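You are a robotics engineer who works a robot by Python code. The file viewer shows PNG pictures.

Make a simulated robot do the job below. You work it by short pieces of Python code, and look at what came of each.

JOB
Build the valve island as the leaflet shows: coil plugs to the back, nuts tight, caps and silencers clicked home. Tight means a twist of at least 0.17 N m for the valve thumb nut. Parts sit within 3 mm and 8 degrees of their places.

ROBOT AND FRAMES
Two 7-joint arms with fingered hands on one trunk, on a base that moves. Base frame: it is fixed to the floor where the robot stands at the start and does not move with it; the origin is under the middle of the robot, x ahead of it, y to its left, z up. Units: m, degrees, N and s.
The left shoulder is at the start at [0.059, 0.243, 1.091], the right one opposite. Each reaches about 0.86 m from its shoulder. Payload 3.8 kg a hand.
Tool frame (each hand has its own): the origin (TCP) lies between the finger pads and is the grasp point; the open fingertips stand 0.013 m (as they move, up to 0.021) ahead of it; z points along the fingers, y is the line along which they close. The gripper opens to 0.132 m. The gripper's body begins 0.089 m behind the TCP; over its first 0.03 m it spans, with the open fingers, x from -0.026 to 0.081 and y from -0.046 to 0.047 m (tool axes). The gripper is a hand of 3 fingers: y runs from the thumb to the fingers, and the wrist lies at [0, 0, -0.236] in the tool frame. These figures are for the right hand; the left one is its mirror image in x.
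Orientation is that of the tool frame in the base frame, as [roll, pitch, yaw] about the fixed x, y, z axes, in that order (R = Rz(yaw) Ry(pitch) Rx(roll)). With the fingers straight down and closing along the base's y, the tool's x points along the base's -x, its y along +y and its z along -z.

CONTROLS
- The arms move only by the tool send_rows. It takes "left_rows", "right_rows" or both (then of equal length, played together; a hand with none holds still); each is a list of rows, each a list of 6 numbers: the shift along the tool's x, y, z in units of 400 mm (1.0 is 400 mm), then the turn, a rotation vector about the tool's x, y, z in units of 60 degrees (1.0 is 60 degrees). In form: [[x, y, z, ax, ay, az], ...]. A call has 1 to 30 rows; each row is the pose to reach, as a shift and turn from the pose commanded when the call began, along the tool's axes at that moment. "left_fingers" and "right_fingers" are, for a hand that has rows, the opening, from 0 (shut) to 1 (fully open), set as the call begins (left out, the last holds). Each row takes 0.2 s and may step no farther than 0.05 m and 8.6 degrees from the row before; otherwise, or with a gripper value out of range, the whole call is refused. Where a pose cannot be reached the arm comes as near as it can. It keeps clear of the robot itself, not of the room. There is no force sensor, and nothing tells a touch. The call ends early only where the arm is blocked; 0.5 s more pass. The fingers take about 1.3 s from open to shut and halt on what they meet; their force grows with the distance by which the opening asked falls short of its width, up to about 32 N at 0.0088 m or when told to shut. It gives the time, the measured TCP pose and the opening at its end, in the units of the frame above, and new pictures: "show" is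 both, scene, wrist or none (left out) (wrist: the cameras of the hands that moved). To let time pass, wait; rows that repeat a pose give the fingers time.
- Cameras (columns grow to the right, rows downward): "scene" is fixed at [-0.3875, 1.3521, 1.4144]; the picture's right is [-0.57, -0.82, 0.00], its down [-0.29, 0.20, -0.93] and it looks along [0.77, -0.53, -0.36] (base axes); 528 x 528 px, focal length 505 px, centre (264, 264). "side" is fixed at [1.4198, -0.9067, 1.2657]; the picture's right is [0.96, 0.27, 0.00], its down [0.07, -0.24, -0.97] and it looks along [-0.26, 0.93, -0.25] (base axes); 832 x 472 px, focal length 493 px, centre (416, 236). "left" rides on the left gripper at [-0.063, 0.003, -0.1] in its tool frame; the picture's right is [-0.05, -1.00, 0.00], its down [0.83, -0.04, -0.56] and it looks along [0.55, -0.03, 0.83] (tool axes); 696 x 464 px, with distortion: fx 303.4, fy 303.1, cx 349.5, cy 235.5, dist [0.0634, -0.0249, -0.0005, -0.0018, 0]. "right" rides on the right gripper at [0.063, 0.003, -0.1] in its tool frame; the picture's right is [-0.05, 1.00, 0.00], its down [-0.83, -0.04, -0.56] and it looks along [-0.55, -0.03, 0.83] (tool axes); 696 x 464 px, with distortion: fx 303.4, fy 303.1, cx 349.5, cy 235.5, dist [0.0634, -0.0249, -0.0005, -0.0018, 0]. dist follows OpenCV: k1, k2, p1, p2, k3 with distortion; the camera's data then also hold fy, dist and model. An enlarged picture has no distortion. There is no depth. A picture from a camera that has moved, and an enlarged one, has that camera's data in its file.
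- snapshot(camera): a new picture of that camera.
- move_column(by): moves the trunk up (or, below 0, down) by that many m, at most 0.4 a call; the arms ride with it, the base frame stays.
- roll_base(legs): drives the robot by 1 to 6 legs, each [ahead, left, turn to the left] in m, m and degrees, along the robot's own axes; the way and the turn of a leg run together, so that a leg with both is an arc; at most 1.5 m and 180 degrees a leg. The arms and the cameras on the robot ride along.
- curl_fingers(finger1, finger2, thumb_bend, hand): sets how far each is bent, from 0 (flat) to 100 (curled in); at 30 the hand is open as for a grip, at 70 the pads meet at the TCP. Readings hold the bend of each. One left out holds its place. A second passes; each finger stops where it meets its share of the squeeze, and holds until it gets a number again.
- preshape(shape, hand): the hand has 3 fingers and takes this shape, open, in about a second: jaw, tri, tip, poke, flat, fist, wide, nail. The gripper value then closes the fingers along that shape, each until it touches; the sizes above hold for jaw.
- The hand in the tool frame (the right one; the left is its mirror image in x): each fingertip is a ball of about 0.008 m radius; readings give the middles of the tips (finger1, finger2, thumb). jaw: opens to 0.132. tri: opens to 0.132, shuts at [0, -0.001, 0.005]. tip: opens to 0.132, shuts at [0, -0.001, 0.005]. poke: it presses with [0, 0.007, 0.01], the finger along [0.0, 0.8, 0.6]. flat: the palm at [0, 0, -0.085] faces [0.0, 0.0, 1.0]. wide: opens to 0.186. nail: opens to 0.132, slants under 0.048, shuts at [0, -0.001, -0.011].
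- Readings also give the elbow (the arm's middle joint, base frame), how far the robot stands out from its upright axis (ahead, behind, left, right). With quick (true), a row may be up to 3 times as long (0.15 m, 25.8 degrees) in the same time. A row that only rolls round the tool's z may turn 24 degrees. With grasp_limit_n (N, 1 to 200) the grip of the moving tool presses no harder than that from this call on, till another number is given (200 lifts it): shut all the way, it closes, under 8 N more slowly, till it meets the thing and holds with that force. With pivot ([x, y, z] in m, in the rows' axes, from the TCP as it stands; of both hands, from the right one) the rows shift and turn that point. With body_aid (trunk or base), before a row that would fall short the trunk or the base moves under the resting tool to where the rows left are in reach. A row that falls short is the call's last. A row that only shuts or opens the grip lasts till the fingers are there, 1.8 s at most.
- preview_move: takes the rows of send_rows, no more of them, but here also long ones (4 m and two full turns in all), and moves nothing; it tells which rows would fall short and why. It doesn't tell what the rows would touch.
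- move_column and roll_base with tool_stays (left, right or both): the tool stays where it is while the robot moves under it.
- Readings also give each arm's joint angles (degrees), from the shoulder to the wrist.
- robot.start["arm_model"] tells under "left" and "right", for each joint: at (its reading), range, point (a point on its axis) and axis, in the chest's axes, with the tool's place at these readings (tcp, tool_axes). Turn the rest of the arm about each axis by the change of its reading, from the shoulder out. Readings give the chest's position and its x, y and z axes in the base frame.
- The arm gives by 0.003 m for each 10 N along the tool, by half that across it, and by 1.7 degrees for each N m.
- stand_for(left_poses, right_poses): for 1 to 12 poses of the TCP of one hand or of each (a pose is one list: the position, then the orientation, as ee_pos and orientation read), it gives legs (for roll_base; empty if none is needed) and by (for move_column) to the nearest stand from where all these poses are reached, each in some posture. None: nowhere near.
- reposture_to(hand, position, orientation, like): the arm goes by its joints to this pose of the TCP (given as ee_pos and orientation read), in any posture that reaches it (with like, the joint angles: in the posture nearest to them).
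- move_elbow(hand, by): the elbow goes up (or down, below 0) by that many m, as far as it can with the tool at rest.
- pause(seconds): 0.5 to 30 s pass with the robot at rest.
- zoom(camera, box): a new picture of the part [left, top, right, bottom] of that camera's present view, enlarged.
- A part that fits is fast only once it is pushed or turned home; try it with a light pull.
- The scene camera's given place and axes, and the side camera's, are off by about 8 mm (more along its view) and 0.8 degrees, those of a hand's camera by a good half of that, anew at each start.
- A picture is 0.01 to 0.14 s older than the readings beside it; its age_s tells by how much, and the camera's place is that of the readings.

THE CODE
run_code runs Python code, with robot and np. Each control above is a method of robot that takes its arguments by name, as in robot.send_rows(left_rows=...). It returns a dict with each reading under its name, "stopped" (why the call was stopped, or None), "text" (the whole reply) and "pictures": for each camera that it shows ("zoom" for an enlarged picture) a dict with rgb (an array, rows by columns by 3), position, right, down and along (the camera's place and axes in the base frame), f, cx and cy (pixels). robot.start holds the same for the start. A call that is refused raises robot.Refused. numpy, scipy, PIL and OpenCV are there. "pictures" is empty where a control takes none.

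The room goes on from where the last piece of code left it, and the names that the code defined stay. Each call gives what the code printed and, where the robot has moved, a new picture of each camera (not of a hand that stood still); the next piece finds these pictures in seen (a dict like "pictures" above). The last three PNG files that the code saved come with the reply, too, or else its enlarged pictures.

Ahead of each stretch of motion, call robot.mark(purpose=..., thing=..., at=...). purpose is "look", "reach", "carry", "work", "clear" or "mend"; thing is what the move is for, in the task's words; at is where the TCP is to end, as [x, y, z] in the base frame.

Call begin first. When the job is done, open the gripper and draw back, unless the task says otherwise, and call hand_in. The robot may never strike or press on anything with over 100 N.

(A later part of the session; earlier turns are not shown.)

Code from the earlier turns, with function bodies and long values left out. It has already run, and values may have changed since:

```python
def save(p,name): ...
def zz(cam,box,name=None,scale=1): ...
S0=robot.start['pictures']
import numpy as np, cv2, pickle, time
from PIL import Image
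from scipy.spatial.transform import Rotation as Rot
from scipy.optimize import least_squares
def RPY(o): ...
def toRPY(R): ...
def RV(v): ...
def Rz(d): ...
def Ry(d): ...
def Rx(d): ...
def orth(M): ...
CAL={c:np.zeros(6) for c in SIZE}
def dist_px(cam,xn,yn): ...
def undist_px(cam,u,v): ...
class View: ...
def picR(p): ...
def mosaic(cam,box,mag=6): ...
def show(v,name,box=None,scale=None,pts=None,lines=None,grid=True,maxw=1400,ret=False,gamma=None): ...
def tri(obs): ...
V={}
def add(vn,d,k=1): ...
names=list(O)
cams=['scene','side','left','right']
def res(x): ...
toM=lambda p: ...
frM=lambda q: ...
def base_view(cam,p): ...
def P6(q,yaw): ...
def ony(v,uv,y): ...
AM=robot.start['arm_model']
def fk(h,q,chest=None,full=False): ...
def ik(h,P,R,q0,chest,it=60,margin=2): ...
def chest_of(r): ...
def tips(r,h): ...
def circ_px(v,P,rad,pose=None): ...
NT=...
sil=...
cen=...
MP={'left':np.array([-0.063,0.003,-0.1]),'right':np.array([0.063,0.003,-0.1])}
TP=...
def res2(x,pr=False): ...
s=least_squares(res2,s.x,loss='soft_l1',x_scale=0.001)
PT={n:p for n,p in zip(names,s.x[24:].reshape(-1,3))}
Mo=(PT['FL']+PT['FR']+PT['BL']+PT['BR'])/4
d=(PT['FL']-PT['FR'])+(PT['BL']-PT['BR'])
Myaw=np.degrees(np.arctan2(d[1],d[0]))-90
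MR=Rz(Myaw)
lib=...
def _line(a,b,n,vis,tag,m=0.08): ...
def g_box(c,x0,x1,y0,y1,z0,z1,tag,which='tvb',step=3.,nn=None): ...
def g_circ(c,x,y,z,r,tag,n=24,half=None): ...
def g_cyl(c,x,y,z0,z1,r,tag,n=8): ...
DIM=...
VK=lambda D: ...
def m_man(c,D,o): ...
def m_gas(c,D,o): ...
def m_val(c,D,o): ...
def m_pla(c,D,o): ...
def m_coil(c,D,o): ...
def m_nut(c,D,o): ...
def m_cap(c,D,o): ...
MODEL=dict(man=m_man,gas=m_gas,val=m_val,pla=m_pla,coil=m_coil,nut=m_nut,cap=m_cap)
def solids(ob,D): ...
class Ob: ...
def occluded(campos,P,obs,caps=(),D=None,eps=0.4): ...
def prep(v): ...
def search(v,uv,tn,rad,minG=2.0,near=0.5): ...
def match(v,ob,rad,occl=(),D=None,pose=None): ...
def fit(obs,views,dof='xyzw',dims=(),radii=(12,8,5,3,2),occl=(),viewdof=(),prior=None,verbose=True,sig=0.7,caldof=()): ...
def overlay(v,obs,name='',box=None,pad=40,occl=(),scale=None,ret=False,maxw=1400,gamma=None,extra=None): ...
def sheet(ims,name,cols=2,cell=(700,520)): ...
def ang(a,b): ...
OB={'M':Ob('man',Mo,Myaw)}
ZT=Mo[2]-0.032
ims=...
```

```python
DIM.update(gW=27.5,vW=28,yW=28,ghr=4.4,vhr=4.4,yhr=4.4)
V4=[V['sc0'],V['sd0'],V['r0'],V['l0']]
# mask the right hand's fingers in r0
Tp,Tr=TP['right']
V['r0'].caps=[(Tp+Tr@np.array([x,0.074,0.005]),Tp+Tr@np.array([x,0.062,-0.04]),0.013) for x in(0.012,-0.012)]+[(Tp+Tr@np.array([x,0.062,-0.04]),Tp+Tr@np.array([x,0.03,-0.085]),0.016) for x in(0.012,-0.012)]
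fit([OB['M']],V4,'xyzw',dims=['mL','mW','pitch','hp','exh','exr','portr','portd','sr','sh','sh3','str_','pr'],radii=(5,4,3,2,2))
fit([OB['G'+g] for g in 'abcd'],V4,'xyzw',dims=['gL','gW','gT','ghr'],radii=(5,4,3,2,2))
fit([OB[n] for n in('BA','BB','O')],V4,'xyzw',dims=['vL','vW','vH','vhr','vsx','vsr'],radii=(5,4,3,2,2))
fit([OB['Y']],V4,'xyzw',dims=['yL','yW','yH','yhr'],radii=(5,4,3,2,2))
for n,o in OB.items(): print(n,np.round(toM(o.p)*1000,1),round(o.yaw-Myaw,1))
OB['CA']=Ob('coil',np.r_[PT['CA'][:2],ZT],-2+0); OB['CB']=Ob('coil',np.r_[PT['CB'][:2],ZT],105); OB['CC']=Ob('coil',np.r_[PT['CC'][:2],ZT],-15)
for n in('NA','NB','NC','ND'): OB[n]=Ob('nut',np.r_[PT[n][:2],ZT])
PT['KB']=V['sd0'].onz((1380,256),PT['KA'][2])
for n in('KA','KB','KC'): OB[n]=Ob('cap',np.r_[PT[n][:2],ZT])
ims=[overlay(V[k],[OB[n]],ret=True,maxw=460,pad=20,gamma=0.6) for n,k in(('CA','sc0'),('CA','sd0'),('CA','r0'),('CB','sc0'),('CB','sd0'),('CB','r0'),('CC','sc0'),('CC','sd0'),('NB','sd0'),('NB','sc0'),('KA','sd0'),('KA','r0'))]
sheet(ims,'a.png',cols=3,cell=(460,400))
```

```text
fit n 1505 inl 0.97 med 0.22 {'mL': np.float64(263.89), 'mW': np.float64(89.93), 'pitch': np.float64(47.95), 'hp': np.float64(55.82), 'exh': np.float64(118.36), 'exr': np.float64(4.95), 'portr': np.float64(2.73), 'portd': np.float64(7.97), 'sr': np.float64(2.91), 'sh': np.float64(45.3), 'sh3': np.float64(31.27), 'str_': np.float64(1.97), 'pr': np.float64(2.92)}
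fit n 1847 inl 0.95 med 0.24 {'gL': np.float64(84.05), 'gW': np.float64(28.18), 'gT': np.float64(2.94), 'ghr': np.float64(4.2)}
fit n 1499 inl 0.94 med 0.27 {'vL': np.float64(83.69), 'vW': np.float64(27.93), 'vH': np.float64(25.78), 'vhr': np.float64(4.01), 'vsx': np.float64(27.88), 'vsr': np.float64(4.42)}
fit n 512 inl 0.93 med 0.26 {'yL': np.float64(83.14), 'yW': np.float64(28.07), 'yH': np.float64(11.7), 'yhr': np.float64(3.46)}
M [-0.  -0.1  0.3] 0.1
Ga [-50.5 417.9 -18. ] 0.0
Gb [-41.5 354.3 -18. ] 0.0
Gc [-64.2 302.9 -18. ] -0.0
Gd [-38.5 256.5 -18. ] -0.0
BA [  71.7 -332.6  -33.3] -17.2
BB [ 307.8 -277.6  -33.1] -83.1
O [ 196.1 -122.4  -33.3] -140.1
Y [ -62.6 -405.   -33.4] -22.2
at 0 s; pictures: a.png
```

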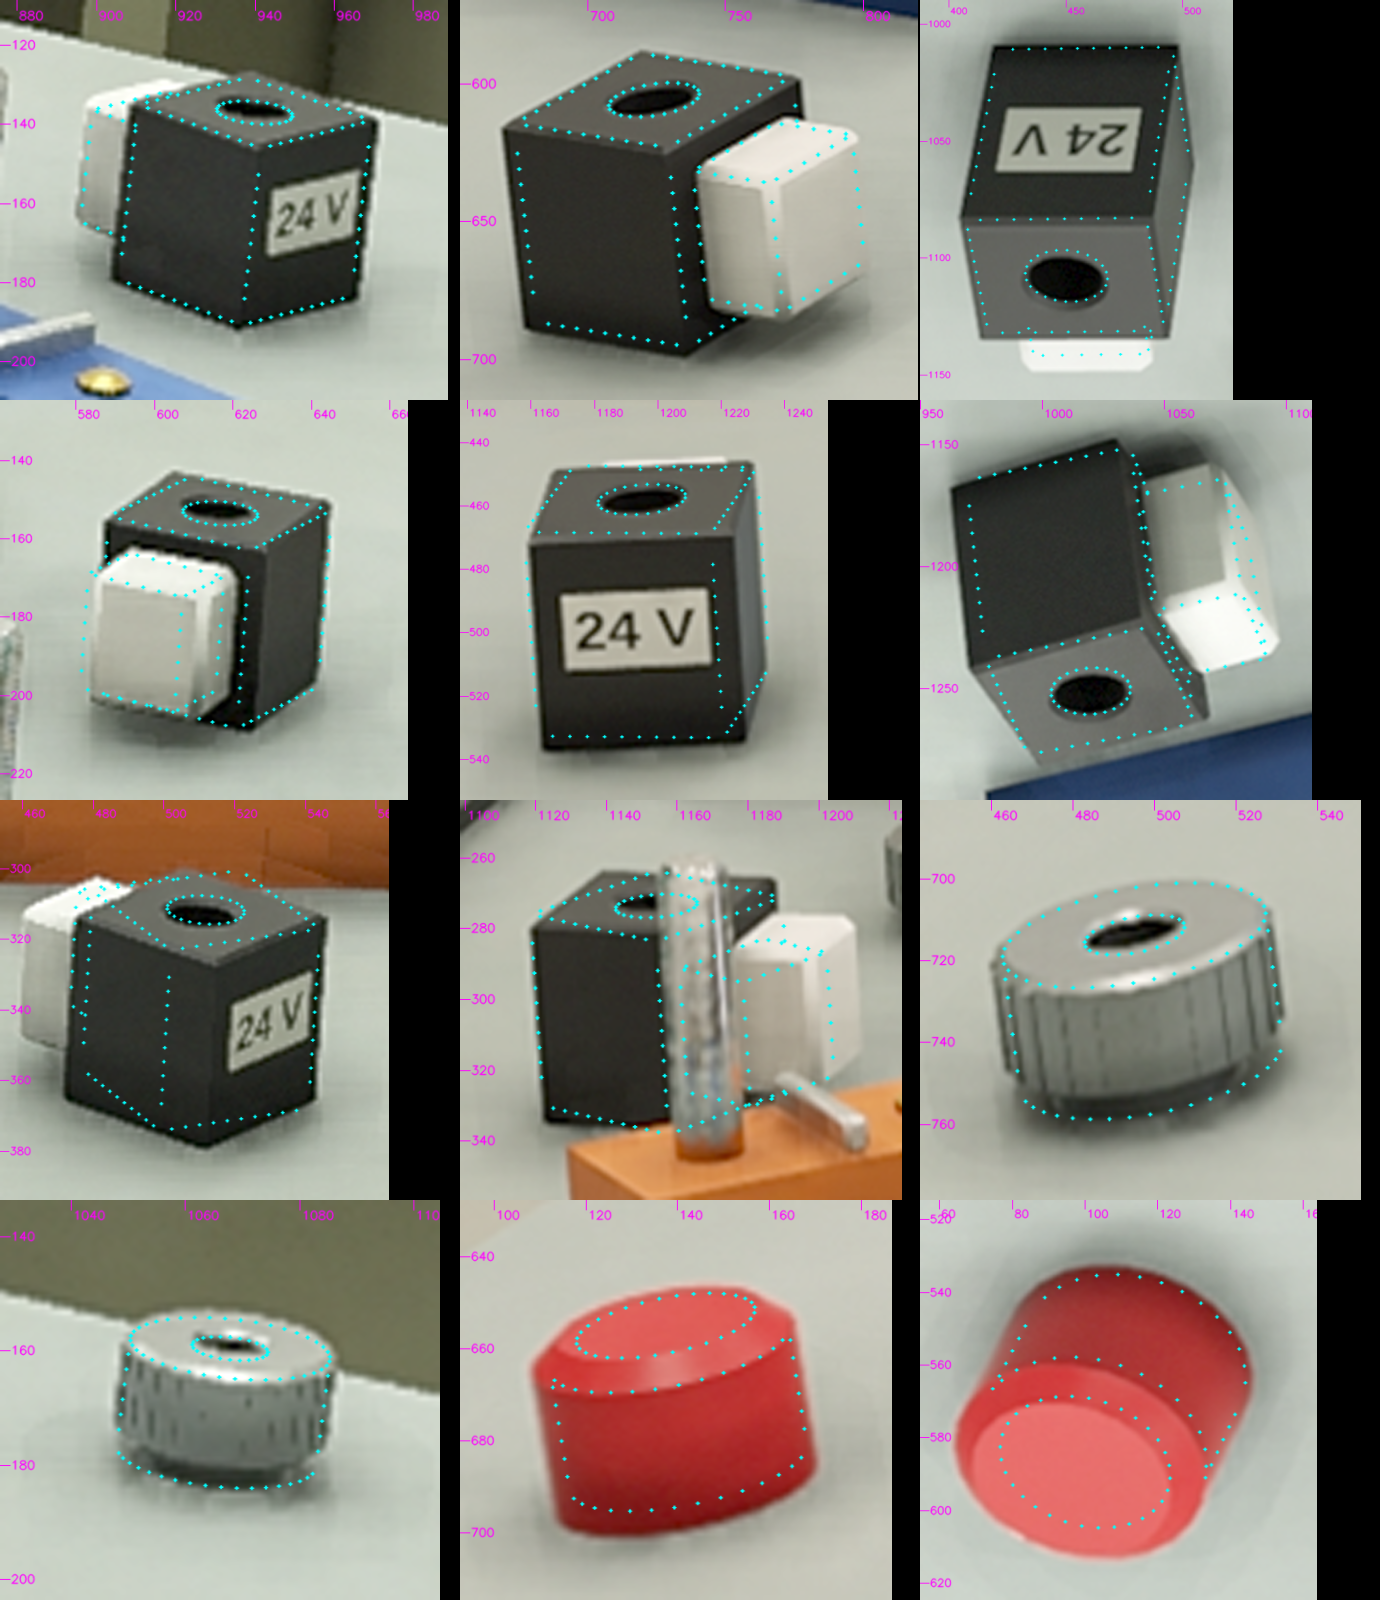

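```python
ZT=Mo[2]-0.0334
DIM.update(mL=264,mW=90,pitch=48,hp=56,exh=118.2,exr=5,portd=8,gL=84,gW=28,gT=3,vL=84,vW=28,vH=26,vsx=28,vsr=4.45,yL=84,yW=28,yH=12,yhr=4.2,vhr=4.2)
DIM.update(cL=26,cW=26,cH=30,chr=5,cpL=13,cpW=18,cp0=4,cp1=26,nr=10.3,nH=13.5,nb=3,nhr=3.5,kr=9,kH=14,kc=2.2,ktr=6.7)
for n in('CA','CB','CC','NA','NB','NC','ND','KA','KB','KC'): OB[n].p[2]=ZT
OB['CC'].R=Rz(8); OB['CB'].R=Rz(110)
for n in('CA','CB','CC'): OB[n].o['skip']=('cpt','cpb','cpv')
fit([OB[n] for n in('CA','CB','CC')],V4,'xyw',dims=['cL','cW','cH','chr'],radii=(5,4,3,2,2),occl=[OB['O']])
fit([OB[n] for n in('NA','NB','NC','ND')],V4,'xy',dims=['nr','nH','nb','nhr'],radii=(4,3,2,2),occl=[OB['BA']])
fit([OB[n] for n in('KA','KB','KC')],V4+[V['sc1']],'xy',dims=['kr','kH','kc','ktr'],radii=(4,3,2,2))
for n,o in OB.items(): print(n,np.round(toM(o.p)*1000,1),round(o.yaw-Myaw,1))
for n in('CA','CB','CC'): OB[n].o['skip']=()
ims=[overlay(V[k],[OB[n]],ret=True,maxw=460,pad=20,gamma=0.6) for n,k in(('CA','sc0'),('CA','sd0'),('CA','r0'),('CB','sc0'),('CB','r0'),('CC','sc0'),('NB','sd0'),('NA','r0'),('KA','sd0'))]
sheet(ims,'a.png',cols=3,cell=(460,400))
```

```text
fit n 791 inl 0.88 med 0.43 {'cL': np.float64(25.78), 'cW': np.float64(25.69), 'cH': np.float64(29.46), 'chr': np.float64(4.73)}
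fit n 944 inl 0.90 med 0.47 {'nr': np.float64(10.72), 'nH': np.float64(13.42), 'nb': np.float64(4.04), 'nhr': np.float64(3.02)}
fit n 414 inl 0.96 med 0.20 {'kr': np.float64(8.64), 'kH': np.float64(14.05), 'kc': np.float64(2.09), 'ktr': np.float64(6.79)}
M [-0.  -0.1  0.3] 0.1
Ga [-50.5 417.9 -18. ] 0.0
Gb [-41.5 354.3 -18. ] 0.0
Gc [-64.2 302.9 -18. ] -0.0
Gd [-38.5 256.5 -18. ] -0.0
BA [  71.7 -332.6  -33.3] -17.2
BB [ 307.8 -277.6  -33.1] -83.1
O [ 196.1 -122.4  -33.3] -140.1
Y [ -62.6 -405.   -33.4] -22.2
CA [ 107.6 -451.3  -33.4] -16.0
CB [ 232.8 -294.4  -33.4] 100.3
CC [137.4 -43.4 -33.4] -3.6
NA [  49.8 -257.7  -33.4] -12.9
NB [  51.9 -509.3  -33.4] -12.9
NC [ 327.2 -439.3  -33.4] -12.9
ND [154.4  43.4 -33.4] -12.9
KA [-100.3 -471.   -33.4] -12.9
KB [228.6  42.8 -33.4] -12.9
KC [367.5 382.8 -33.4] -12.9
at 0 s; pictures: a.png
```

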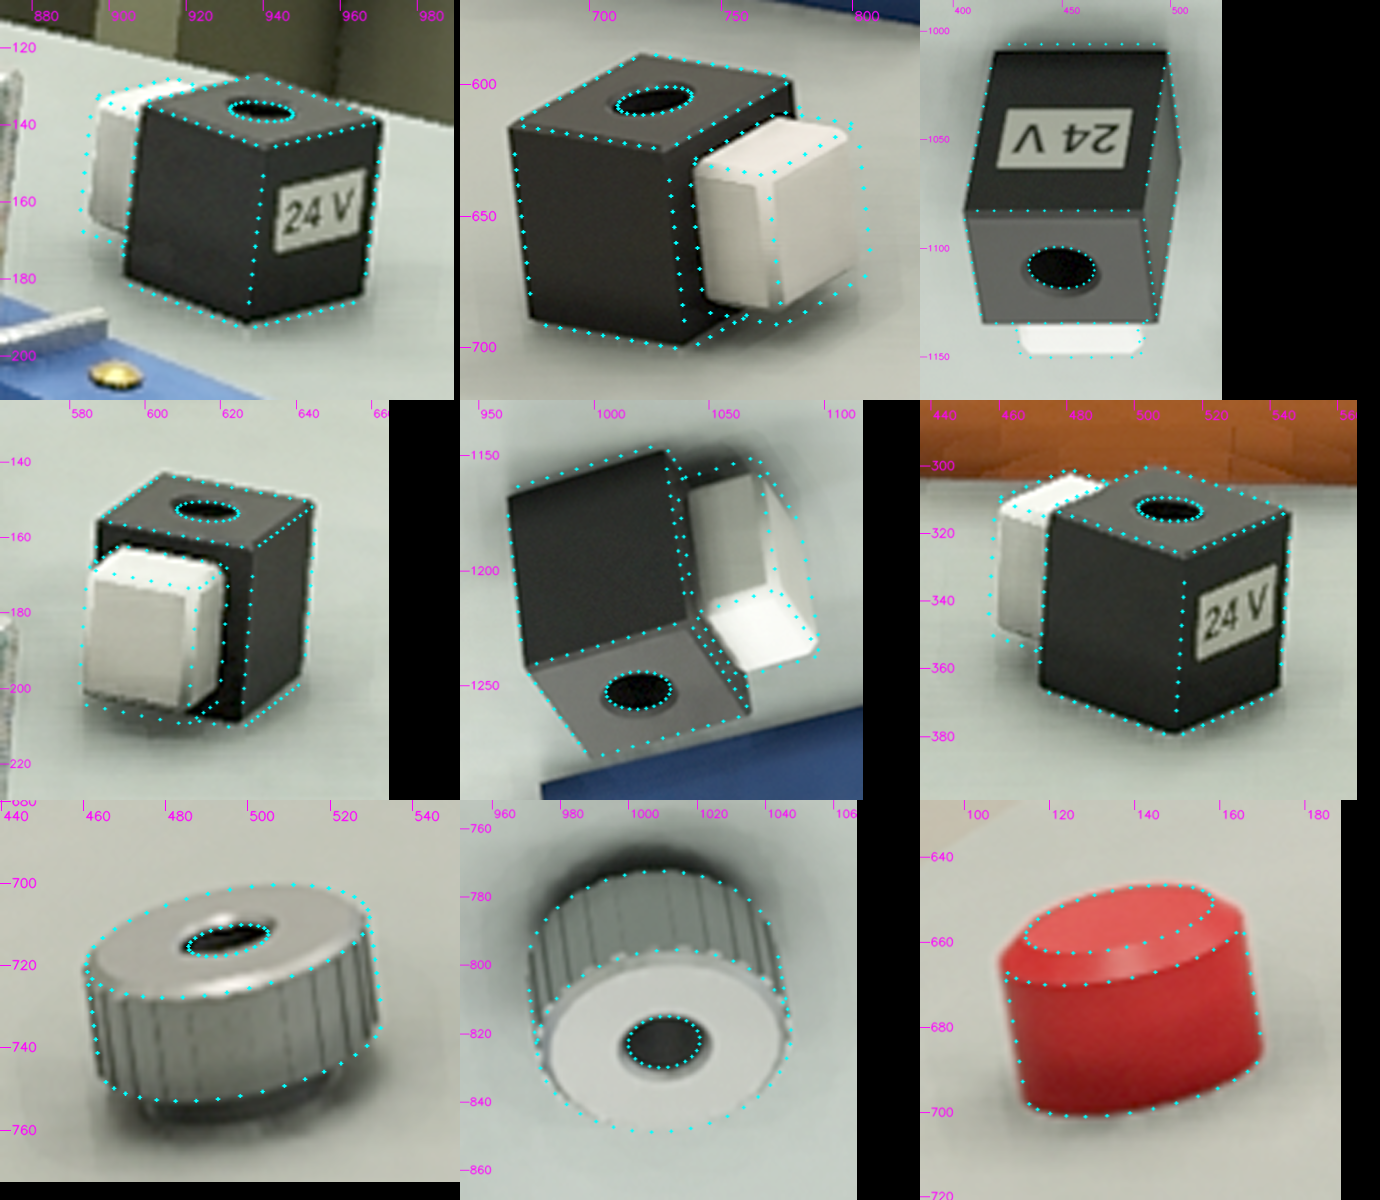

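```python
DIM.update(cL=26,cW=26,cH=29.8,chr=4.75,cpL=12,cpW=18,cp0=5,cp1=25,nr=10.8,nH=13.7,nb=4,nhr=3.05,kr=8.7,kH=14,kc=2.1,ktr=6.8)
def Rtool(h,az):
    # tool straight down, hand camera at azimuth az (degrees, manifold frame)
    a=az+Myaw+(0 if h=='right' else 180)
    return Rz(a)@Rx(180)
def chest_at(u,v,hd):
    b=frM([u,v,0]); R=Rz(Myaw+hd); c0,R0=chest_of(robot.start)
    return np.r_[b[:2],0]+R@c0, R@R0
rng=np.random.default_rng(0)
def best_ik(h,P,R,ch,n=25):
    rg=np.array(AM[h]['range']); out=[]
    for i in range(n):
        q0=np.array([rng.uniform(0,130),rng.uniform(10,130),rng.uniform(-70,70),rng.uniform(40,110),rng.uniform(-100,0),rng.uniform(40,100),rng.uniform(-150,150)])
        q,e=ik(h,P,R,q0,ch)
        if e<1e-4 and q[5]>0: out.append((np.min(np.minimum(q-rg[:,0],rg[:,1]-q)),q))
    out.sort(key=lambda t:-t[0]); return out[0] if out else (None,None)
tests=[('right','NC',[.327,-.439,-.02],-90),('right','BB',[.308,-.278,-.015],-173),('right','O',[.196,-.122,-.015],-50),('right','Y',[-.063,-.405,-.02],-112),('right','Yup',[-.063,-.405,.07],-112),('right','KA',[-.1,-.471,-.02],-120),('right','KB',[.229,.043,-.02],-90),('right','st1',[0,.072,.1],-90),('right','st2O',[0,.024,.1],90),('right','EL',[0,.118,.05],-90),
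('left','Ga',[-.05,.418,-.01],90),('left','st4',[0,-.072,.06],90)]
for st in[(-0.38,-0.05,20),(-0.37,-0.07,15)]:
    ch=chest_at(*st); print(st)
    for h,n,q,az in tests:
        m,qq=best_ik(h,frM(q),Rtool(h,az),ch); print('  ',n,None if m is None else (round(m),np.round(qq).tolist()))
```

```text
(-0.38, -0.05, 20)
   NC (39, [88.0, 83.0, -82.0, 50.0, -72.0, 76.0, 5.0])
   BB (40, [97.0, 79.0, -86.0, 72.0, -78.0, 75.0, 116.0])
   O (43, [108.0, 74.0, -93.0, 101.0, -84.0, 71.0, 29.0])
   Y None
   Yup None
   KA (4, [-56.0, 53.0, 58.0, 140.0, -100.0, 79.0, 54.0])
   KB (43, [114.0, 44.0, -98.0, 71.0, -76.0, 72.0, 68.0])
   st1 (31, [133.0, 47.0, -92.0, 113.0, -71.0, 75.0, 110.0])
   st2O (22, [112.0, 53.0, -69.0, 122.0, -80.0, 92.0, -66.0])
   EL (39, [128.0, 38.0, -93.0, 105.0, -76.0, 73.0, 111.0])
   Ga (34, [101.0, 87.0, -88.0, 110.0, -86.0, 71.0, 25.0])
   st4 (31, [124.0, 16.0, -79.0, 93.0, -82.0, 84.0, 83.0])
(-0.37, -0.07, 15)
   NC (39, [95.0, 76.0, -86.0, 51.0, -74.0, 76.0, 10.0])
   BB (37, [99.0, 70.0, -82.0, 70.0, -82.0, 78.0, 119.0])
   O (39, [105.0, 63.0, -86.0, 96.0, -87.0, 76.0, 31.0])
   Y None
   Yup None
   KA None
   KB (41, [115.0, 33.0, -95.0, 61.0, -76.0, 74.0, 66.0])
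   st1 (14, [111.0, 32.0, -63.0, 105.0, -87.0, 101.0, 112.0])
   st2O (26, [119.0, 44.0, -74.0, 115.0, -79.0, 89.0, -68.0])
   EL (40, [130.0, 28.0, -93.0, 96.0, -74.0, 72.0, 107.0])
   Ga (32, [55.0, 91.0, -36.0, 112.0, -91.0, 83.0, 22.0])
   st4 (32, [122.0, 25.0, -80.0, 103.0, -82.0, 83.0, 88.0])
at 0 s; pictures: none, as the robot has not moved
```

```python
def reach_margin(h,q3,azs,ch,n=8):
    best=None
    for az in azs:
        m,qq=best_ik(h,frM(q3),Rtool(h,az),ch,n)
        if m is not None and (best is None or m>best[0]): best=(round(m),np.round(qq).astype(int).tolist(),az)
    return best
t=time.time()
for st in[(-0.39,-0.05,20),(-0.40,-0.05,20),(-0.36,-0.03,10),(-0.38,-0.02,20),(-0.40,-0.03,25),(-0.42,-0.08,30),(-0.34,-0.04,0)]:
    ch=chest_at(*st); S=toM(fk('right',AM['right']['at'],ch,True)[2][1]); print(st,S)
    for n,q,azs in [('NC',[.327,-.439,-.02],[-90]),('NCup',[.327,-.439,.04],[-90]),('Y',[-.063,-.405,-.02],[-112]),('Yup',[-.063,-.405,.05],[-112]),('KA',[-.1,-.471,-.02],[-130]),('st4',[-.028,-.072,.09],[-60])]:
        print('   ',n,reach_margin('right',q,azs,ch,14))
print(time.time()-t)
```

```text
(-0.39, -0.05, 20) [-0.2363 -0.2425  0.2808]
    NC (39, [92, 80, -89, 44, -68, 76, 2], -90)
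    NCup (27, [88, 82, -65, 45, -83, 88, 5], -90)
    Y (2, [-64, 75, 60, 142, -99, 67, 68], -112)
    Yup None
    KA (5, [120, 45, 122, 139, 98, 68, -98], -130)
    st4 (6, [89, 61, -44, 138, -82, 106, 87], -60)
(-0.4, -0.05, 20) [-0.2463 -0.2425  0.2808]
    NC (35, [89, 76, -80, 37, -73, 79, 0], -90)
    NCup (33, [102, 80, -95, 39, -66, 82, 0], -90)
    Y (3, [-34, 63, 49, 141, -102, 92, 64], -112)
    Yup (2, [-64, 72, 77, 142, -85, 79, 64], -112)
    KA (6, [-46, 52, 57, 138, -101, 88, 65], -130)
    st4 (7, [91, 63, -47, 137, -82, 103, 84], -60)
(-0.36, -0.03, 10) [-0.2421 -0.2463  0.2808]
    NC (32, [90, 68, -69, 41, -86, 83, 3], -90)
    NCup (26, [112, 32, 109, 42, 87, 89, -41], -90)
    Y (4, [-59, 86, 58, 140, -98, 68, 67], -112)
    Yup (2, [-52, 80, 71, 142, -85, 84, 64], -112)
    KA (7, [-55, 68, 56, 137, -98, 75, 66], -130)
    st4 (7, [98, 54, -53, 137, -82, 102, 85], -60)
(-0.38, -0.02, 20) [-0.2263 -0.2125  0.2808]
    NC (33, [78, 81, -61, 43, -83, 82, 1], -90)
    NCup (37, [107, 85, -107, 45, -60, 78, -2], -90)
    Y (3, [-39, 56, 53, 141, -102, 92, 55], -112)
    Yup (3, [-59, 63, 74, 141, -86, 85, 56], -112)
    KA (9, [-52, 49, 59, 135, -100, 84, 57], -130)
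    st4 (4, [-21, 143, 56, 137, -64, 61, 67], -60)
(-0.4, -0.03, 25) [-0.2301 -0.2084  0.2808]
    NC (38, [88, 85, -91, 40, -62, 75, -4], -90)
    NCup (28, [83, 88, -67, 41, -78, 87, -1], -90)
    Y (4, [-36, 49, 55, 140, -104, 98, 54], -112)
    Yup (3, [-56, 58, 74, 141, -86, 88, 56], -112)
    KA (11, [137, 65, 117, 133, 91, 49, -99], -130)
    st4 (8, [-32, 135, 67, 136, -69, 70, 71], -60)
(-0.42, -0.08, 30) [-0.2352 -0.2429  0.2808]
    NC (43, [90, 89, -97, 45, -58, 72, 1], -90)
    NCup (34, [92, 93, -86, 46, -67, 81, 3], -90)
    Y None
    Yup None
    KA (4, [110, 51, 122, 140, 99, 76, -97], -130)
    st4 (11, [-54, 136, 89, 131, -75, 79, 76], -60)
(-0.34, -0.04, 0) [-0.2614 -0.2735  0.2808]
    NC (30, [101, 52, -83, 32, -79, 81, 1], -90)
    NCup (31, [110, 55, -95, 34, -70, 84, 1], -90)
    Y (5, [-52, 103, 55, 139, -96, 65, 72], -112)
    Yup (3, [-25, 93, 50, 141, -84, 87, 69], -112)
    KA (6, [-46, 83, 50, 138, -97, 75, 72], -130)
    st4 (13, [108, 43, -62, 131, -82, 97, 81], -60)
32.61957931518555
at 0 s; pictures: none, as the robot has not moved
```

```python
lib=r'''
ST={'r':robot.start}; LOG=[]; CMD={}; CP={}
def upd(r):
    ST['r']=r; LOG.append({k:v for k,v in r.items() if k not in('pictures','text')})
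    if r.get('stopped'): print('STOPPED',r['stopped'])
    return r
def rd(h,r=None):
    r=r or ST['r']; return np.array(r[h+'_ee_pos']),RPY(r[h+'_orientation'])
def to6(h,P,R,aznear=0):
    z=R[:,2]; ax=np.cross([0,0,-1.],z); s=np.linalg.norm(ax); t=ax/s*np.arcsin(min(s,1)) if s>1e-9 else np.zeros(3)
    R0=RV(t).T@R; az=np.degrees(np.arctan2(R0[1,0],R0[0,0]))-Myaw-(0 if h=='right' else 180)
    az=aznear+(az-aznear+180)%360-180
    return np.r_[P,az,np.degrees(t[:2])]
def fr6(h,s): return np.array(s[:3]),RV(np.radians([s[4],s[5],0]))@Rtool(h,s[3])
def W(q,az,t=(0,0)): return np.r_[frM(q),az,t]
def dense(wps,blend=0.04):
    wps=[np.array(w,float) for w in wps]; out=[wps[0]]; seg=[0]
    L=lambda a,b:max(np.linalg.norm((b-a)[:3]),np.linalg.norm((b-a)[3:])*0.001,1e-9)
    cur=wps[0]
    for i in range(1,len(wps)):
        w=wps[i]
        if i<len(wps)-1:
            bl=blend[i-1] if isinstance(blend,(list,tuple)) else blend
            a=w+(wps[i-1]-w)*min(0.5,bl/L(wps[i-1],w)); b=w+(wps[i+1]-w)*min(0.5,bl/L(w,wps[i+1]))
            for t in np.linspace(0,1,60)[1:]: out.append(cur+(a-cur)*t); seg.append(i-1)
            for t in np.linspace(0,1,60)[1:]: out.append((1-t)**2*a+2*t*(1-t)*w+t*t*b); seg.append(i-1 if t<0.5 else i)
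            cur=b
        else:
            for t in np.linspace(0,1,120)[1:]: out.append(cur+(w-cur)*t); seg.append(i-1)
    return np.array(out),np.array(seg)
def timed(wps,v=0.042,a=8.0,blend=0.04,acc=0.3,n=None):
    D,seg=dense(wps,blend); d=np.diff(D,axis=0)
    vs=np.array(v if isinstance(v,(list,tuple)) else [v]*(len(wps)-1))[seg[1:]]; v0=max(vs.max(),1e-9)
    dp=np.linalg.norm(d[:,:3],axis=1); da=np.linalg.norm(d[:,3:],axis=1)
    ds=np.maximum(np.maximum(dp/v0,da/a),1e-9); lim=np.minimum(1,ds/np.maximum(dp/vs,1e-12))
    sp=np.r_[0,np.minimum(lim[:-1],lim[1:]),0]
    for i in range(1,len(sp)): sp[i]=min(sp[i],np.sqrt(sp[i-1]**2+2*acc*ds[i-1]))
    for i in range(len(sp)-2,-1,-1): sp[i]=min(sp[i],np.sqrt(sp[i+1]**2+2*acc*ds[i]))
    T=np.r_[0,np.cumsum(2*ds/np.maximum(sp[:-1]+sp[1:],1e-9))]
    N=max(int(np.ceil(T[-1]-1e-6)),1,n or 1); tt=np.linspace(0,T[-1],N+1)[1:]
    return np.stack([np.interp(tt,T,D[:,j]) for j in range(6)],1)
def rows_of(h,start,poses):
    P0,R0=fr6(h,start); rows=[]; prev=np.zeros(3)
    for s in poses:
        P,R=fr6(h,s); rv=Rot.from_matrix(R0.T@R).as_rotvec()
        rows.append([float(x) for x in np.r_[(P-P0)@R0/0.4,np.degrees(rv)/60]])
    return rows
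def preview(h,wps,**kw):
    ps=timed([CMD[h]]+list(wps),**kw)
    if len(ps)>30: ps=ps[np.round(np.linspace(0,len(ps)-1,30)).astype(int)]
    r=robot.preview_move(**{h+'_rows':rows_of(h,CMD[h],ps)}); print(h,len(ps),r['text']); return r
def play(P,fing=None,**extra):
    n=max(len(p) for p in P.values()); P={h:np.vstack([p]+[p[-1:]]*(n-len(p))) for h,p in P.items()}
    k=int(np.ceil(n/30)); cuts=np.round(np.linspace(0,n,k+1)).astype(int)
    for i in range(k):
        kw=dict(extra)
        for h,p in P.items():
            kw[h+'_rows']=rows_of(h,CMD[h],p[cuts[i]:cuts[i+1]])
            if i==0 and fing and fing.get(h) is not None: kw[h+'_fingers']=float(fing[h])
        r=upd(robot.send_rows(**kw))
        for h,p in P.items(): CMD[h]=p[cuts[i+1]-1].copy()
        LOG[-1]['cmd']={h:CMD[h].copy() for h in CMD}
        if r.get('stopped') or 'short' in r['text']: print(r['text']); ST['bad']=True; return r
    ST['bad']=False
    return r
def go(h,wps,gap=None,limit=None,**kw):
    ex={} if limit is None else {'grasp_limit_n':limit}
    r=play({h:timed([CMD[h]]+list(wps),**kw)},{h:None if gap is None else gap/0.132},**ex); rep(h); return r
def grip(h,gap,limit=None):
    ex={} if limit is None else {'grasp_limit_n':limit}
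    r=play({h:np.array([CMD[h]])},{h:gap/0.132},**ex); rep(h); return r
def rep(h):
    r=ST['r']; s=to6(h,*rd(h),CMD[h][3])
    print('%s t=%.1f at'%(h,r['time_s']),np.round(toM(s[:3])*1000,1),np.round(s[3:],1),'rd-cmd',np.round((s[:3]-CMD[h][:3])@MR*1000,1),np.round(s[3:]-CMD[h][3:],1),'gap',r[h+'_finger_gap'],'q',np.round(r[h+'_joint angles']).astype(int).tolist())
def mark(purpose,thing,s): robot.mark(purpose=purpose,thing=thing,at=[float(round(x,4)) for x in s[:3]])
def up(s,dz): s=np.array(s,float); s[2]+=dz; return s
'''
open('lib4.py','w').write(lib); exec(lib)
def arc_leg(dx,dy,th):
    t=np.radians(th); k=np.sinc(t/2/np.pi); a=Rz(-th/2)[:2,:2]@np.array([dx,dy])/k; return [float(a[0]),float(a[1]),float(th)]
b=frM([-0.425,-0.05,0]); leg=arc_leg(b[0],b[1],Myaw+20); print(b,leg)
mark('reach','gaskets',up(OB['Gd'].p,0.055))
r=upd(robot.roll_base(legs=[leg])); print(r['text'])
```

```text
[0.1156 0.2092 0.8353] [0.17245897347546688, 0.17026063361161792, 32.910295488722824]
time_s: 2.5
left_ee_pos: [0.2243, 0.8061, 1.1313]
left_orientation: [180.0, 0.0, -147.1]
left_finger_gap: 0.1319
left_shape: jaw
left_bend: [30.0, 30.0, 30.0]
left_fingertips: [[-0.0121, 0.074, 0.0046], [0.0117, 0.0739, 0.0056], [-0.0002, -0.0739, 0.0037]]
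left_joint angles: [20.8, 129.6, 15.6, 86.1, -52.0, 100.8, -77.5]
left_elbow: [-0.0411, 0.6834, 1.2918]
right_ee_pos: [0.3392, 0.4154, 1.0959]
right_orientation: [-179.9, -0.1, -147.2]
right_finger_gap: 0.132
right_shape: jaw
right_bend: [30.0, 30.0, 30.0]
right_fingertips: [[0.0114, 0.0738, 0.0052], [-0.0107, 0.0735, 0.0046], [-0.0004, -0.0752, 0.0045]]
right_joint angles: [129.1, 28.8, -50.3, 105.8, -65.4, 109.5, -156.5]
right_elbow: [0.552, 0.2364, 1.2193]
trunk travel left (down, up): [-0.4, 0.082]
robot x, y, heading: [0.1148, 0.2082, 32.8]
stands out: [0.502, 0.28, 0.56, 0.299]
chest position: [0.1456, 0.226, 1.1009]
chest axes: [[0.769, 0.4953, -0.4041], [-0.5416, 0.8406, -0.0002], [0.3395, 0.219, 0.9147]]
at 3 s; pictures: scene, right, left, side
```

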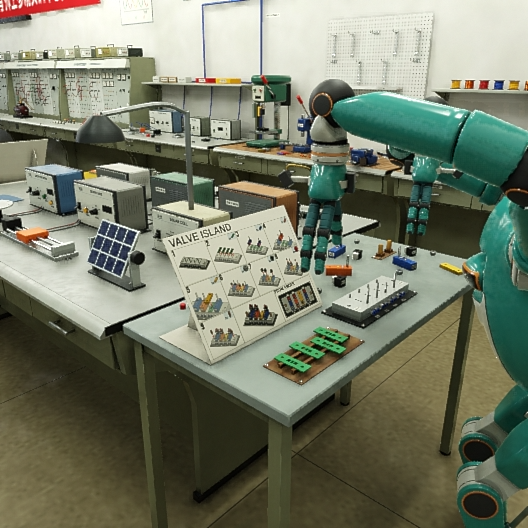

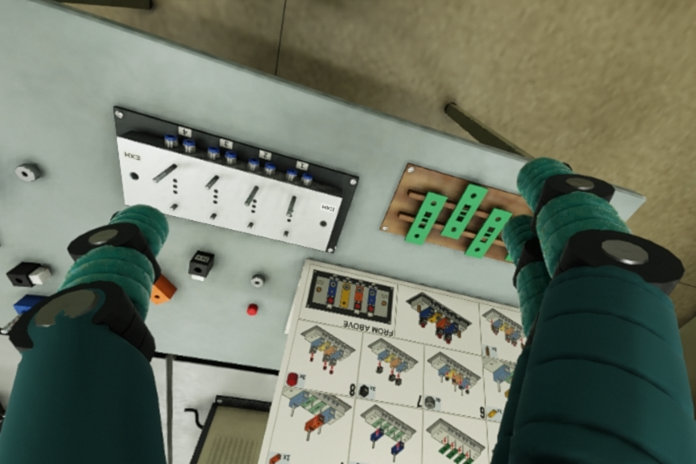

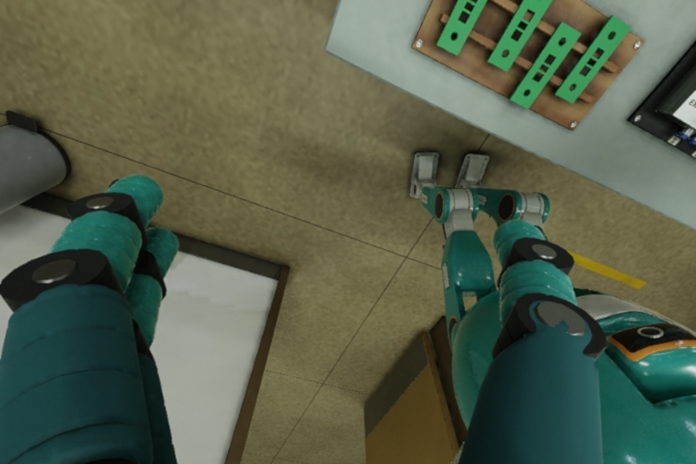

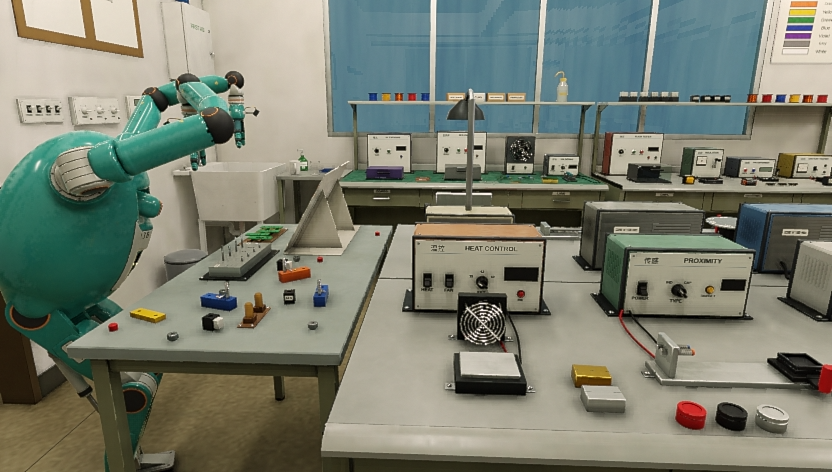

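```python
lib=r'''
HV=[]
def finger_caps(h,r=None,pose=None):
    r=r or ST['r']; P,R=pose or rd(h,r); caps=[]
    for i,t in enumerate(np.array(r[h+'_fingertips'])):
        s=1 if i<2 else -1; y=abs(t[1])
        dip=np.array([t[0],s*(y+0.001),t[2]-0.021]); base=np.array([t[0],s*0.028,-0.088])
        pip=np.array([t[0],s*(0.4*0.028+0.6*y+np.interp(y,[0.008,0.05,0.075],[0.014,0.011,0.005])),-0.043])
        caps+=[(P+R@t,P+R@dip,0.0095),(P+R@dip,P+R@pip,0.013),(P+R@pip,P+R@base,0.016)]
    return caps
def roi(cam,pose,P,pad=14):
    q=(np.asarray(P)-pose[0])@pose[1]; q=q[q[:,2]>0.02]; xn,yn=q[:,0]/q[:,2],q[:,1]/q[:,2]
    u,v=dist_px(cam,np.clip(xn,-1.3,1.3),np.clip(yn,-1,1)); return [u.min()-pad,v.min()-pad,u.max()+pad,v.max()+pad]
def grab(cam,obs=None,mag=3,pad=14,box=None,pts=None):
    if cam in('left','right'):
        p=robot.snapshot(camera=cam)['pictures'][cam]
    else: p=S0[cam]
    v0=View(cam,None,1,0,0,p['position'],picR(p)); pose=v0.pose()
    if box is None:
        P=np.vstack([o.curves(pose[0])[0] for o in obs or []]+([np.array(pts).reshape(-1,3)] if pts is not None else []))
        box=roi(cam,pose,P,pad)
    v=mosaic(cam,box,mag); v.t=ST['r']['time_s']
    if cam in('left','right'):
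        v.rd=rd(cam); v.cmd=CMD[cam].copy() if cam in CMD else None; v.caps=finger_caps(cam); v.tips=np.array(ST['r'][cam+'_fingertips'])
    else: v.caps=finger_caps('left')+finger_caps('right')
    return v
def locate(v,obs,occl=(),radii=(25,14,8,4,2.5,2),keep=True):
    f=fit(obs,[v],dof='',viewdof=[0],radii=radii,occl=occl)
    p,R=v.pose(); p0,R0=v.pose(d=np.zeros(6))
    print(' view shift (M, mm)',np.round((p-p0)@MR*1000,2),'rot',np.round(np.degrees(v.d[:3]@MR),2),'sd',np.round([f['sd'][('v',0,j)]*1000 for j in(3,4,5)],2))
    if keep and v not in HV: HV.append(v)
    return f
'''
open('lib5.py','w').write(lib); exec(lib)
G=[OB['G'+g] for g in 'abcd']
V['r1']=grab('right',[OB['M'],OB['Gd'],OB['Gc'],OB['KB'],OB['CB'],OB['NA']],mag=5)
V['l1']=grab('left',box=[410,0,696,150],mag=5)
for k in('r1','l1'):
    locate(V[k],[OB[n] for n in ('M','Ga','Gb','Gc','Gd','CC','ND','CB','NA')])
overlay(V['r1'],[OB[n] for n in ('M','Gb','Gc','Gd','CC','ND','KB','CB','NA')],'a.png',maxw=1800)
overlay(V['l1'],G+[OB['M']],'b.png')
for h in('left','right'):
    v=V[h[0]+'1']; P,R=v.rd; print(h,(v.pos0-P)@R*1000,np.degrees(Rot.from_matrix(R.T@v.R0@(RPY(robot.start[h+'_orientation']).T@picR(S0[h])).T).as_rotvec()))
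```

```text
fit n 1448 inl 0.89 med 0.30 {}
 view shift (M, mm) [-1.76  0.37 -1.44] rot [ 0.1  -0.16 -0.04] sd [0.07 0.06 0.05]
fit n 537 inl 0.96 med 0.28 {}
 view shift (M, mm) [-0.94  1.19  0.16] rot [-0.2  -0.29  0.03] sd [0.37 0.25 0.28]
left [-62.202    2.9936 -99.4   ] [-0.0505  0.0263  0.0261]
right [  62.9617    2.454  -101.1947] [-0.0152  0.0201  0.0089]
at 3 s; pictures: a.png, b.png
```

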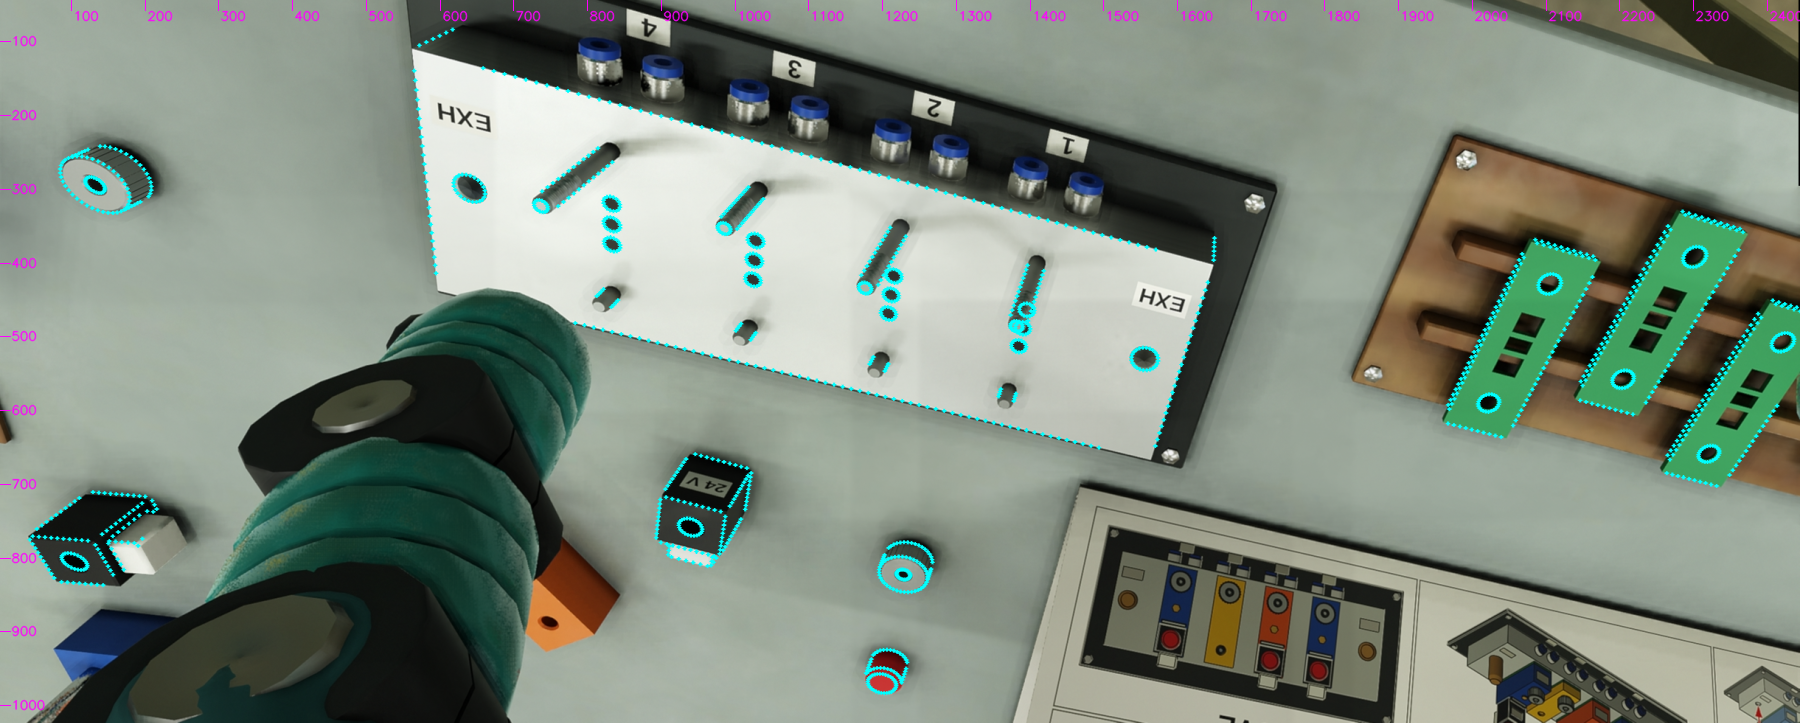

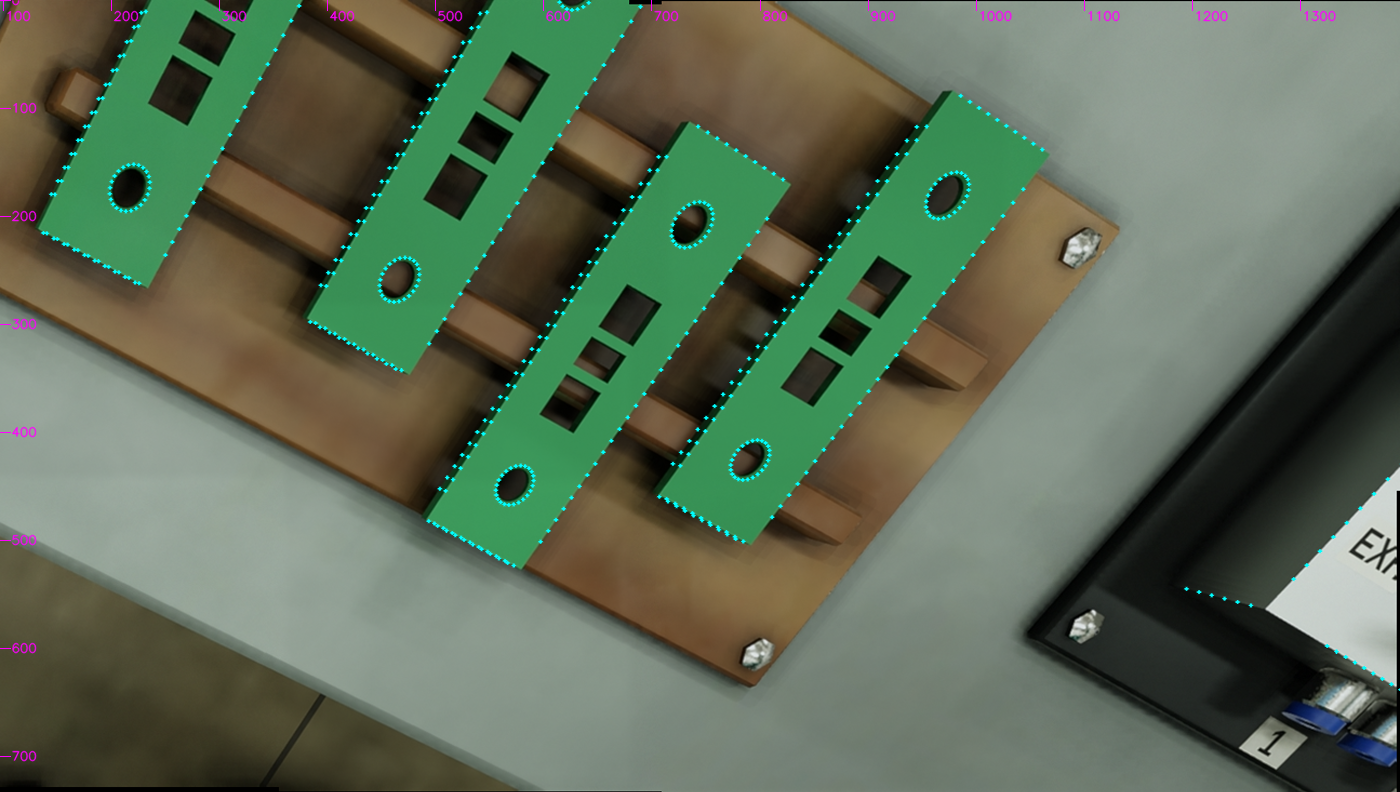

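```python
fit([OB['ND'],OB['KB'],OB['CC']],[V['r1'],V['sd0'],V['sc0']],['xy','xy','xyw'],radii=(6,4,3,2),occl=[OB['O']])
for n in('ND','KB','CC'): print(n,np.round(toM(OB[n].p)*1000,1),round(OB[n].yaw-Myaw,1))
for h in('left','right'):
    v=V[h[0]+'1']; P,R=v.rd; P2=v.pos0-R@MP[h]
    s=to6(h,(P+P2)/2,R,20 if h=='left' else 200); print(s); s[4:]=0; s[3]=32.88-Myaw+(0 if h=='left' else 180); CMD[h]=s
def gas_grasp(g): return np.r_[g.w([0,0,1.5+1.0+5]),g.yaw-Myaw+90,0,0]
def val_grasp(o,side=90,z=19): return np.r_[o.w([0,0,z]),o.yaw-Myaw+side,0,0]
gl=up(gas_grasp(OB['Gd']),0.04); gr=up(val_grasp(OB['BA']),0.07)
wl=[up(gl,0.05),gl]; wr=[W([-0.04,-0.04,0.21],160),up(gr,0.04),gr]
preview('left',wl);preview('right',wr)
```

```text
fit n 763 inl 0.77 med 0.62 {}
ND [154.3  43.5 -33.4] -12.9
KB [228.8  43.2 -33.4] -12.9
CC [136.6 -42.9 -33.4] -4.1
[ 0.224   0.8059  1.131  19.9897  0.      0.    ]
[  0.3394   0.4152   1.0965 199.8898  -0.1382   0.0299]
left 14 left hand would fall short: row 11, 12, 13, 14 (row 11: joint 2 at its end (1 is at the shoulder); short by 0.02 m and 3.0 degrees; another posture of the arm reaches the last pose; with body_aid the robot looks for a place from which the rows are in reach)
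left fingertips at the last pose, as now bent (base frame): [[0.349, 0.589, 0.86], [0.354, 0.566, 0.86], [0.497, 0.611, 0.861]]
right 20 every row is in reach
right fingertips at the last pose, as now bent (base frame): [[0.736, 0.05, 0.884], [0.734, 0.026, 0.884], [0.587, 0.05, 0.885]]
at 3 s; pictures: scene, side
```

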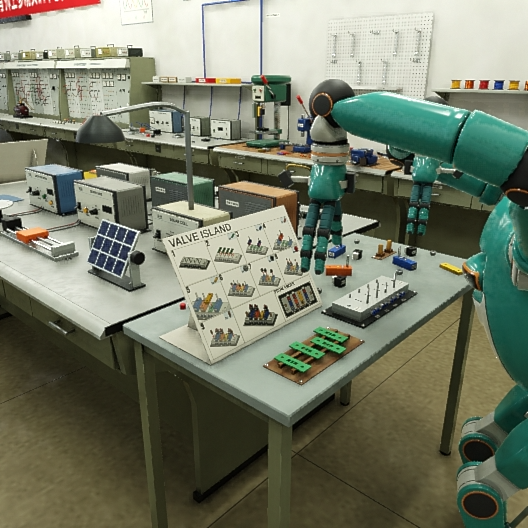

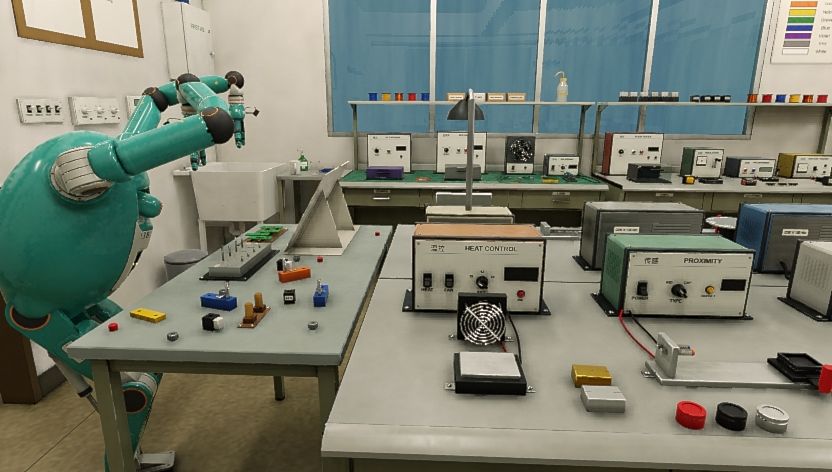

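```python
ch=chest_of(ST['r']); q0=np.array(ST['r']['left_joint angles'])
for n,q in [('Gd',[-.0385,.2565,.06]),('Ga',[-.05,.418,0.0]),('st4',[0,-.072,.07]),('st1',[0,.072,.02])]:
    print(n,reach_margin('left',q,[90],ch,25))
tgt=up(gl,0.02)
for like in ([95,75,-75,105,-85,78,35],[80,75,-55,105,-90,88,35]):
    q1,e=ik('left',*fr6('left',tgt),like,ch); print(np.round(q1),e)
    for t in np.linspace(0,1,9):
        P,R,pts,_=fk('left',q0+(q1-q0)*t,ch,True); print('  ',np.round(toM(P),3),np.round(to6('left',P,R)[3:]),np.round(toM(pts[3]),2))
preview('left',[W([-0.10,0.50,0.08],50),up(gl,0.02),gl,W([0,-.072,.07],90)])
preview('left',[W([-0.03,0.45,0.15],50),up(gl,0.02),gl,W([0,-.072,.07],90)])
```

```text
Gd (32, [120, 67, -92, 112, -79, 77, 49], 90)
Ga (42, [106, 81, -91, 101, -83, 73, 22], 90)
st4 (38, [132, 15, -89, 83, -72, 77, 72], 90)
st1 (43, [124, 36, -94, 100, -79, 72, 67], 90)
[105.  66. -74. 112. -86.  87.  50.] 3.1587026247704837e-06
   [-0.185  0.508  0.296] [20. -0. -0.] [-0.47  0.45  0.46]
   [-0.199  0.531  0.255] [37. -3. -3.] [-0.49  0.47  0.42]
   [-0.194  0.534  0.206] [52. -6. -4.] [-0.49  0.49  0.38]
   [-0.174  0.517  0.157] [63. -9. -5.] [-0.48  0.51  0.34]
   [-0.142  0.481  0.116] [ 72. -11.  -4.] [-0.45  0.52  0.31]
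   [-0.107  0.43   0.085] [ 78. -12.  -3.] [-0.4   0.52  0.29]
   [-0.075  0.371  0.066] [ 83. -10.  -1.] [-0.35  0.51  0.28]
   [-0.052  0.311  0.055] [87. -6. -0.] [-0.3   0.49  0.28]
   [-0.039  0.257  0.05 ] [90.  0. -0.] [-0.25  0.47  0.3 ]
[ 92.  61. -56. 112. -92.  98.  50.] 9.805128115147014e-06
   [-0.185  0.508  0.296] [20. -0. -0.] [-0.47  0.45  0.46]
   [-0.201  0.53   0.254] [37. -3. -1.] [-0.49  0.47  0.42]
   [-0.201  0.534  0.205] [51. -6. -2.] [-0.49  0.49  0.38]
   [-0.184  0.519  0.156] [62. -9. -2.] [-0.48  0.51  0.33]
   [-0.156  0.487  0.114] [ 71. -11.  -1.] [-0.45  0.52  0.3 ]
   [-0.122  0.441  0.082] [ 78. -11.  -0.] [-0.41  0.52  0.27]
   [-0.088  0.384  0.062] [83. -9.  1.] [-0.36  0.51  0.25]
   [-0.059  0.321  0.052] [87. -6.  1.] [-0.3   0.49  0.24]
   [-0.039  0.257  0.05 ] [90.  0. -0.] [-0.25  0.47  0.25]
left 23 left hand would fall short: row 13, 14, 15, 16, 17, 18, 19, 20, 21, 22, 23 (row 13: joint 2 at its end (1 is at the shoulder); short by 0.03 m and 4.0 degrees; the last pose is in reach with the trunk moved by 0.05 m; with body_aid the robot looks for a place from which the rows are in reach)
left fingertips at the last pose, as now bent (base frame): [[0.459, 0.278, 0.9], [0.464, 0.254, 0.9], [0.607, 0.299, 0.901]]
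left 22 left hand would fall short: row 12, 13, 14, 15, 16, 17, 18, 19, 20, 21, 22 (row 12: joint 1, 2 at its end (1 is at the shoulder); short by 0.043 m and 7.0 degrees; the last pose is in reach with the trunk moved by 0.05 m; with body_aid the robot looks for a place from which the rows are in reach)
left fingertips at the last pose, as now bent (base frame): [[0.459, 0.278, 0.9], [0.464, 0.254, 0.9], [0.607, 0.299, 0.901]]
at 3 s; pictures: scene, side
```

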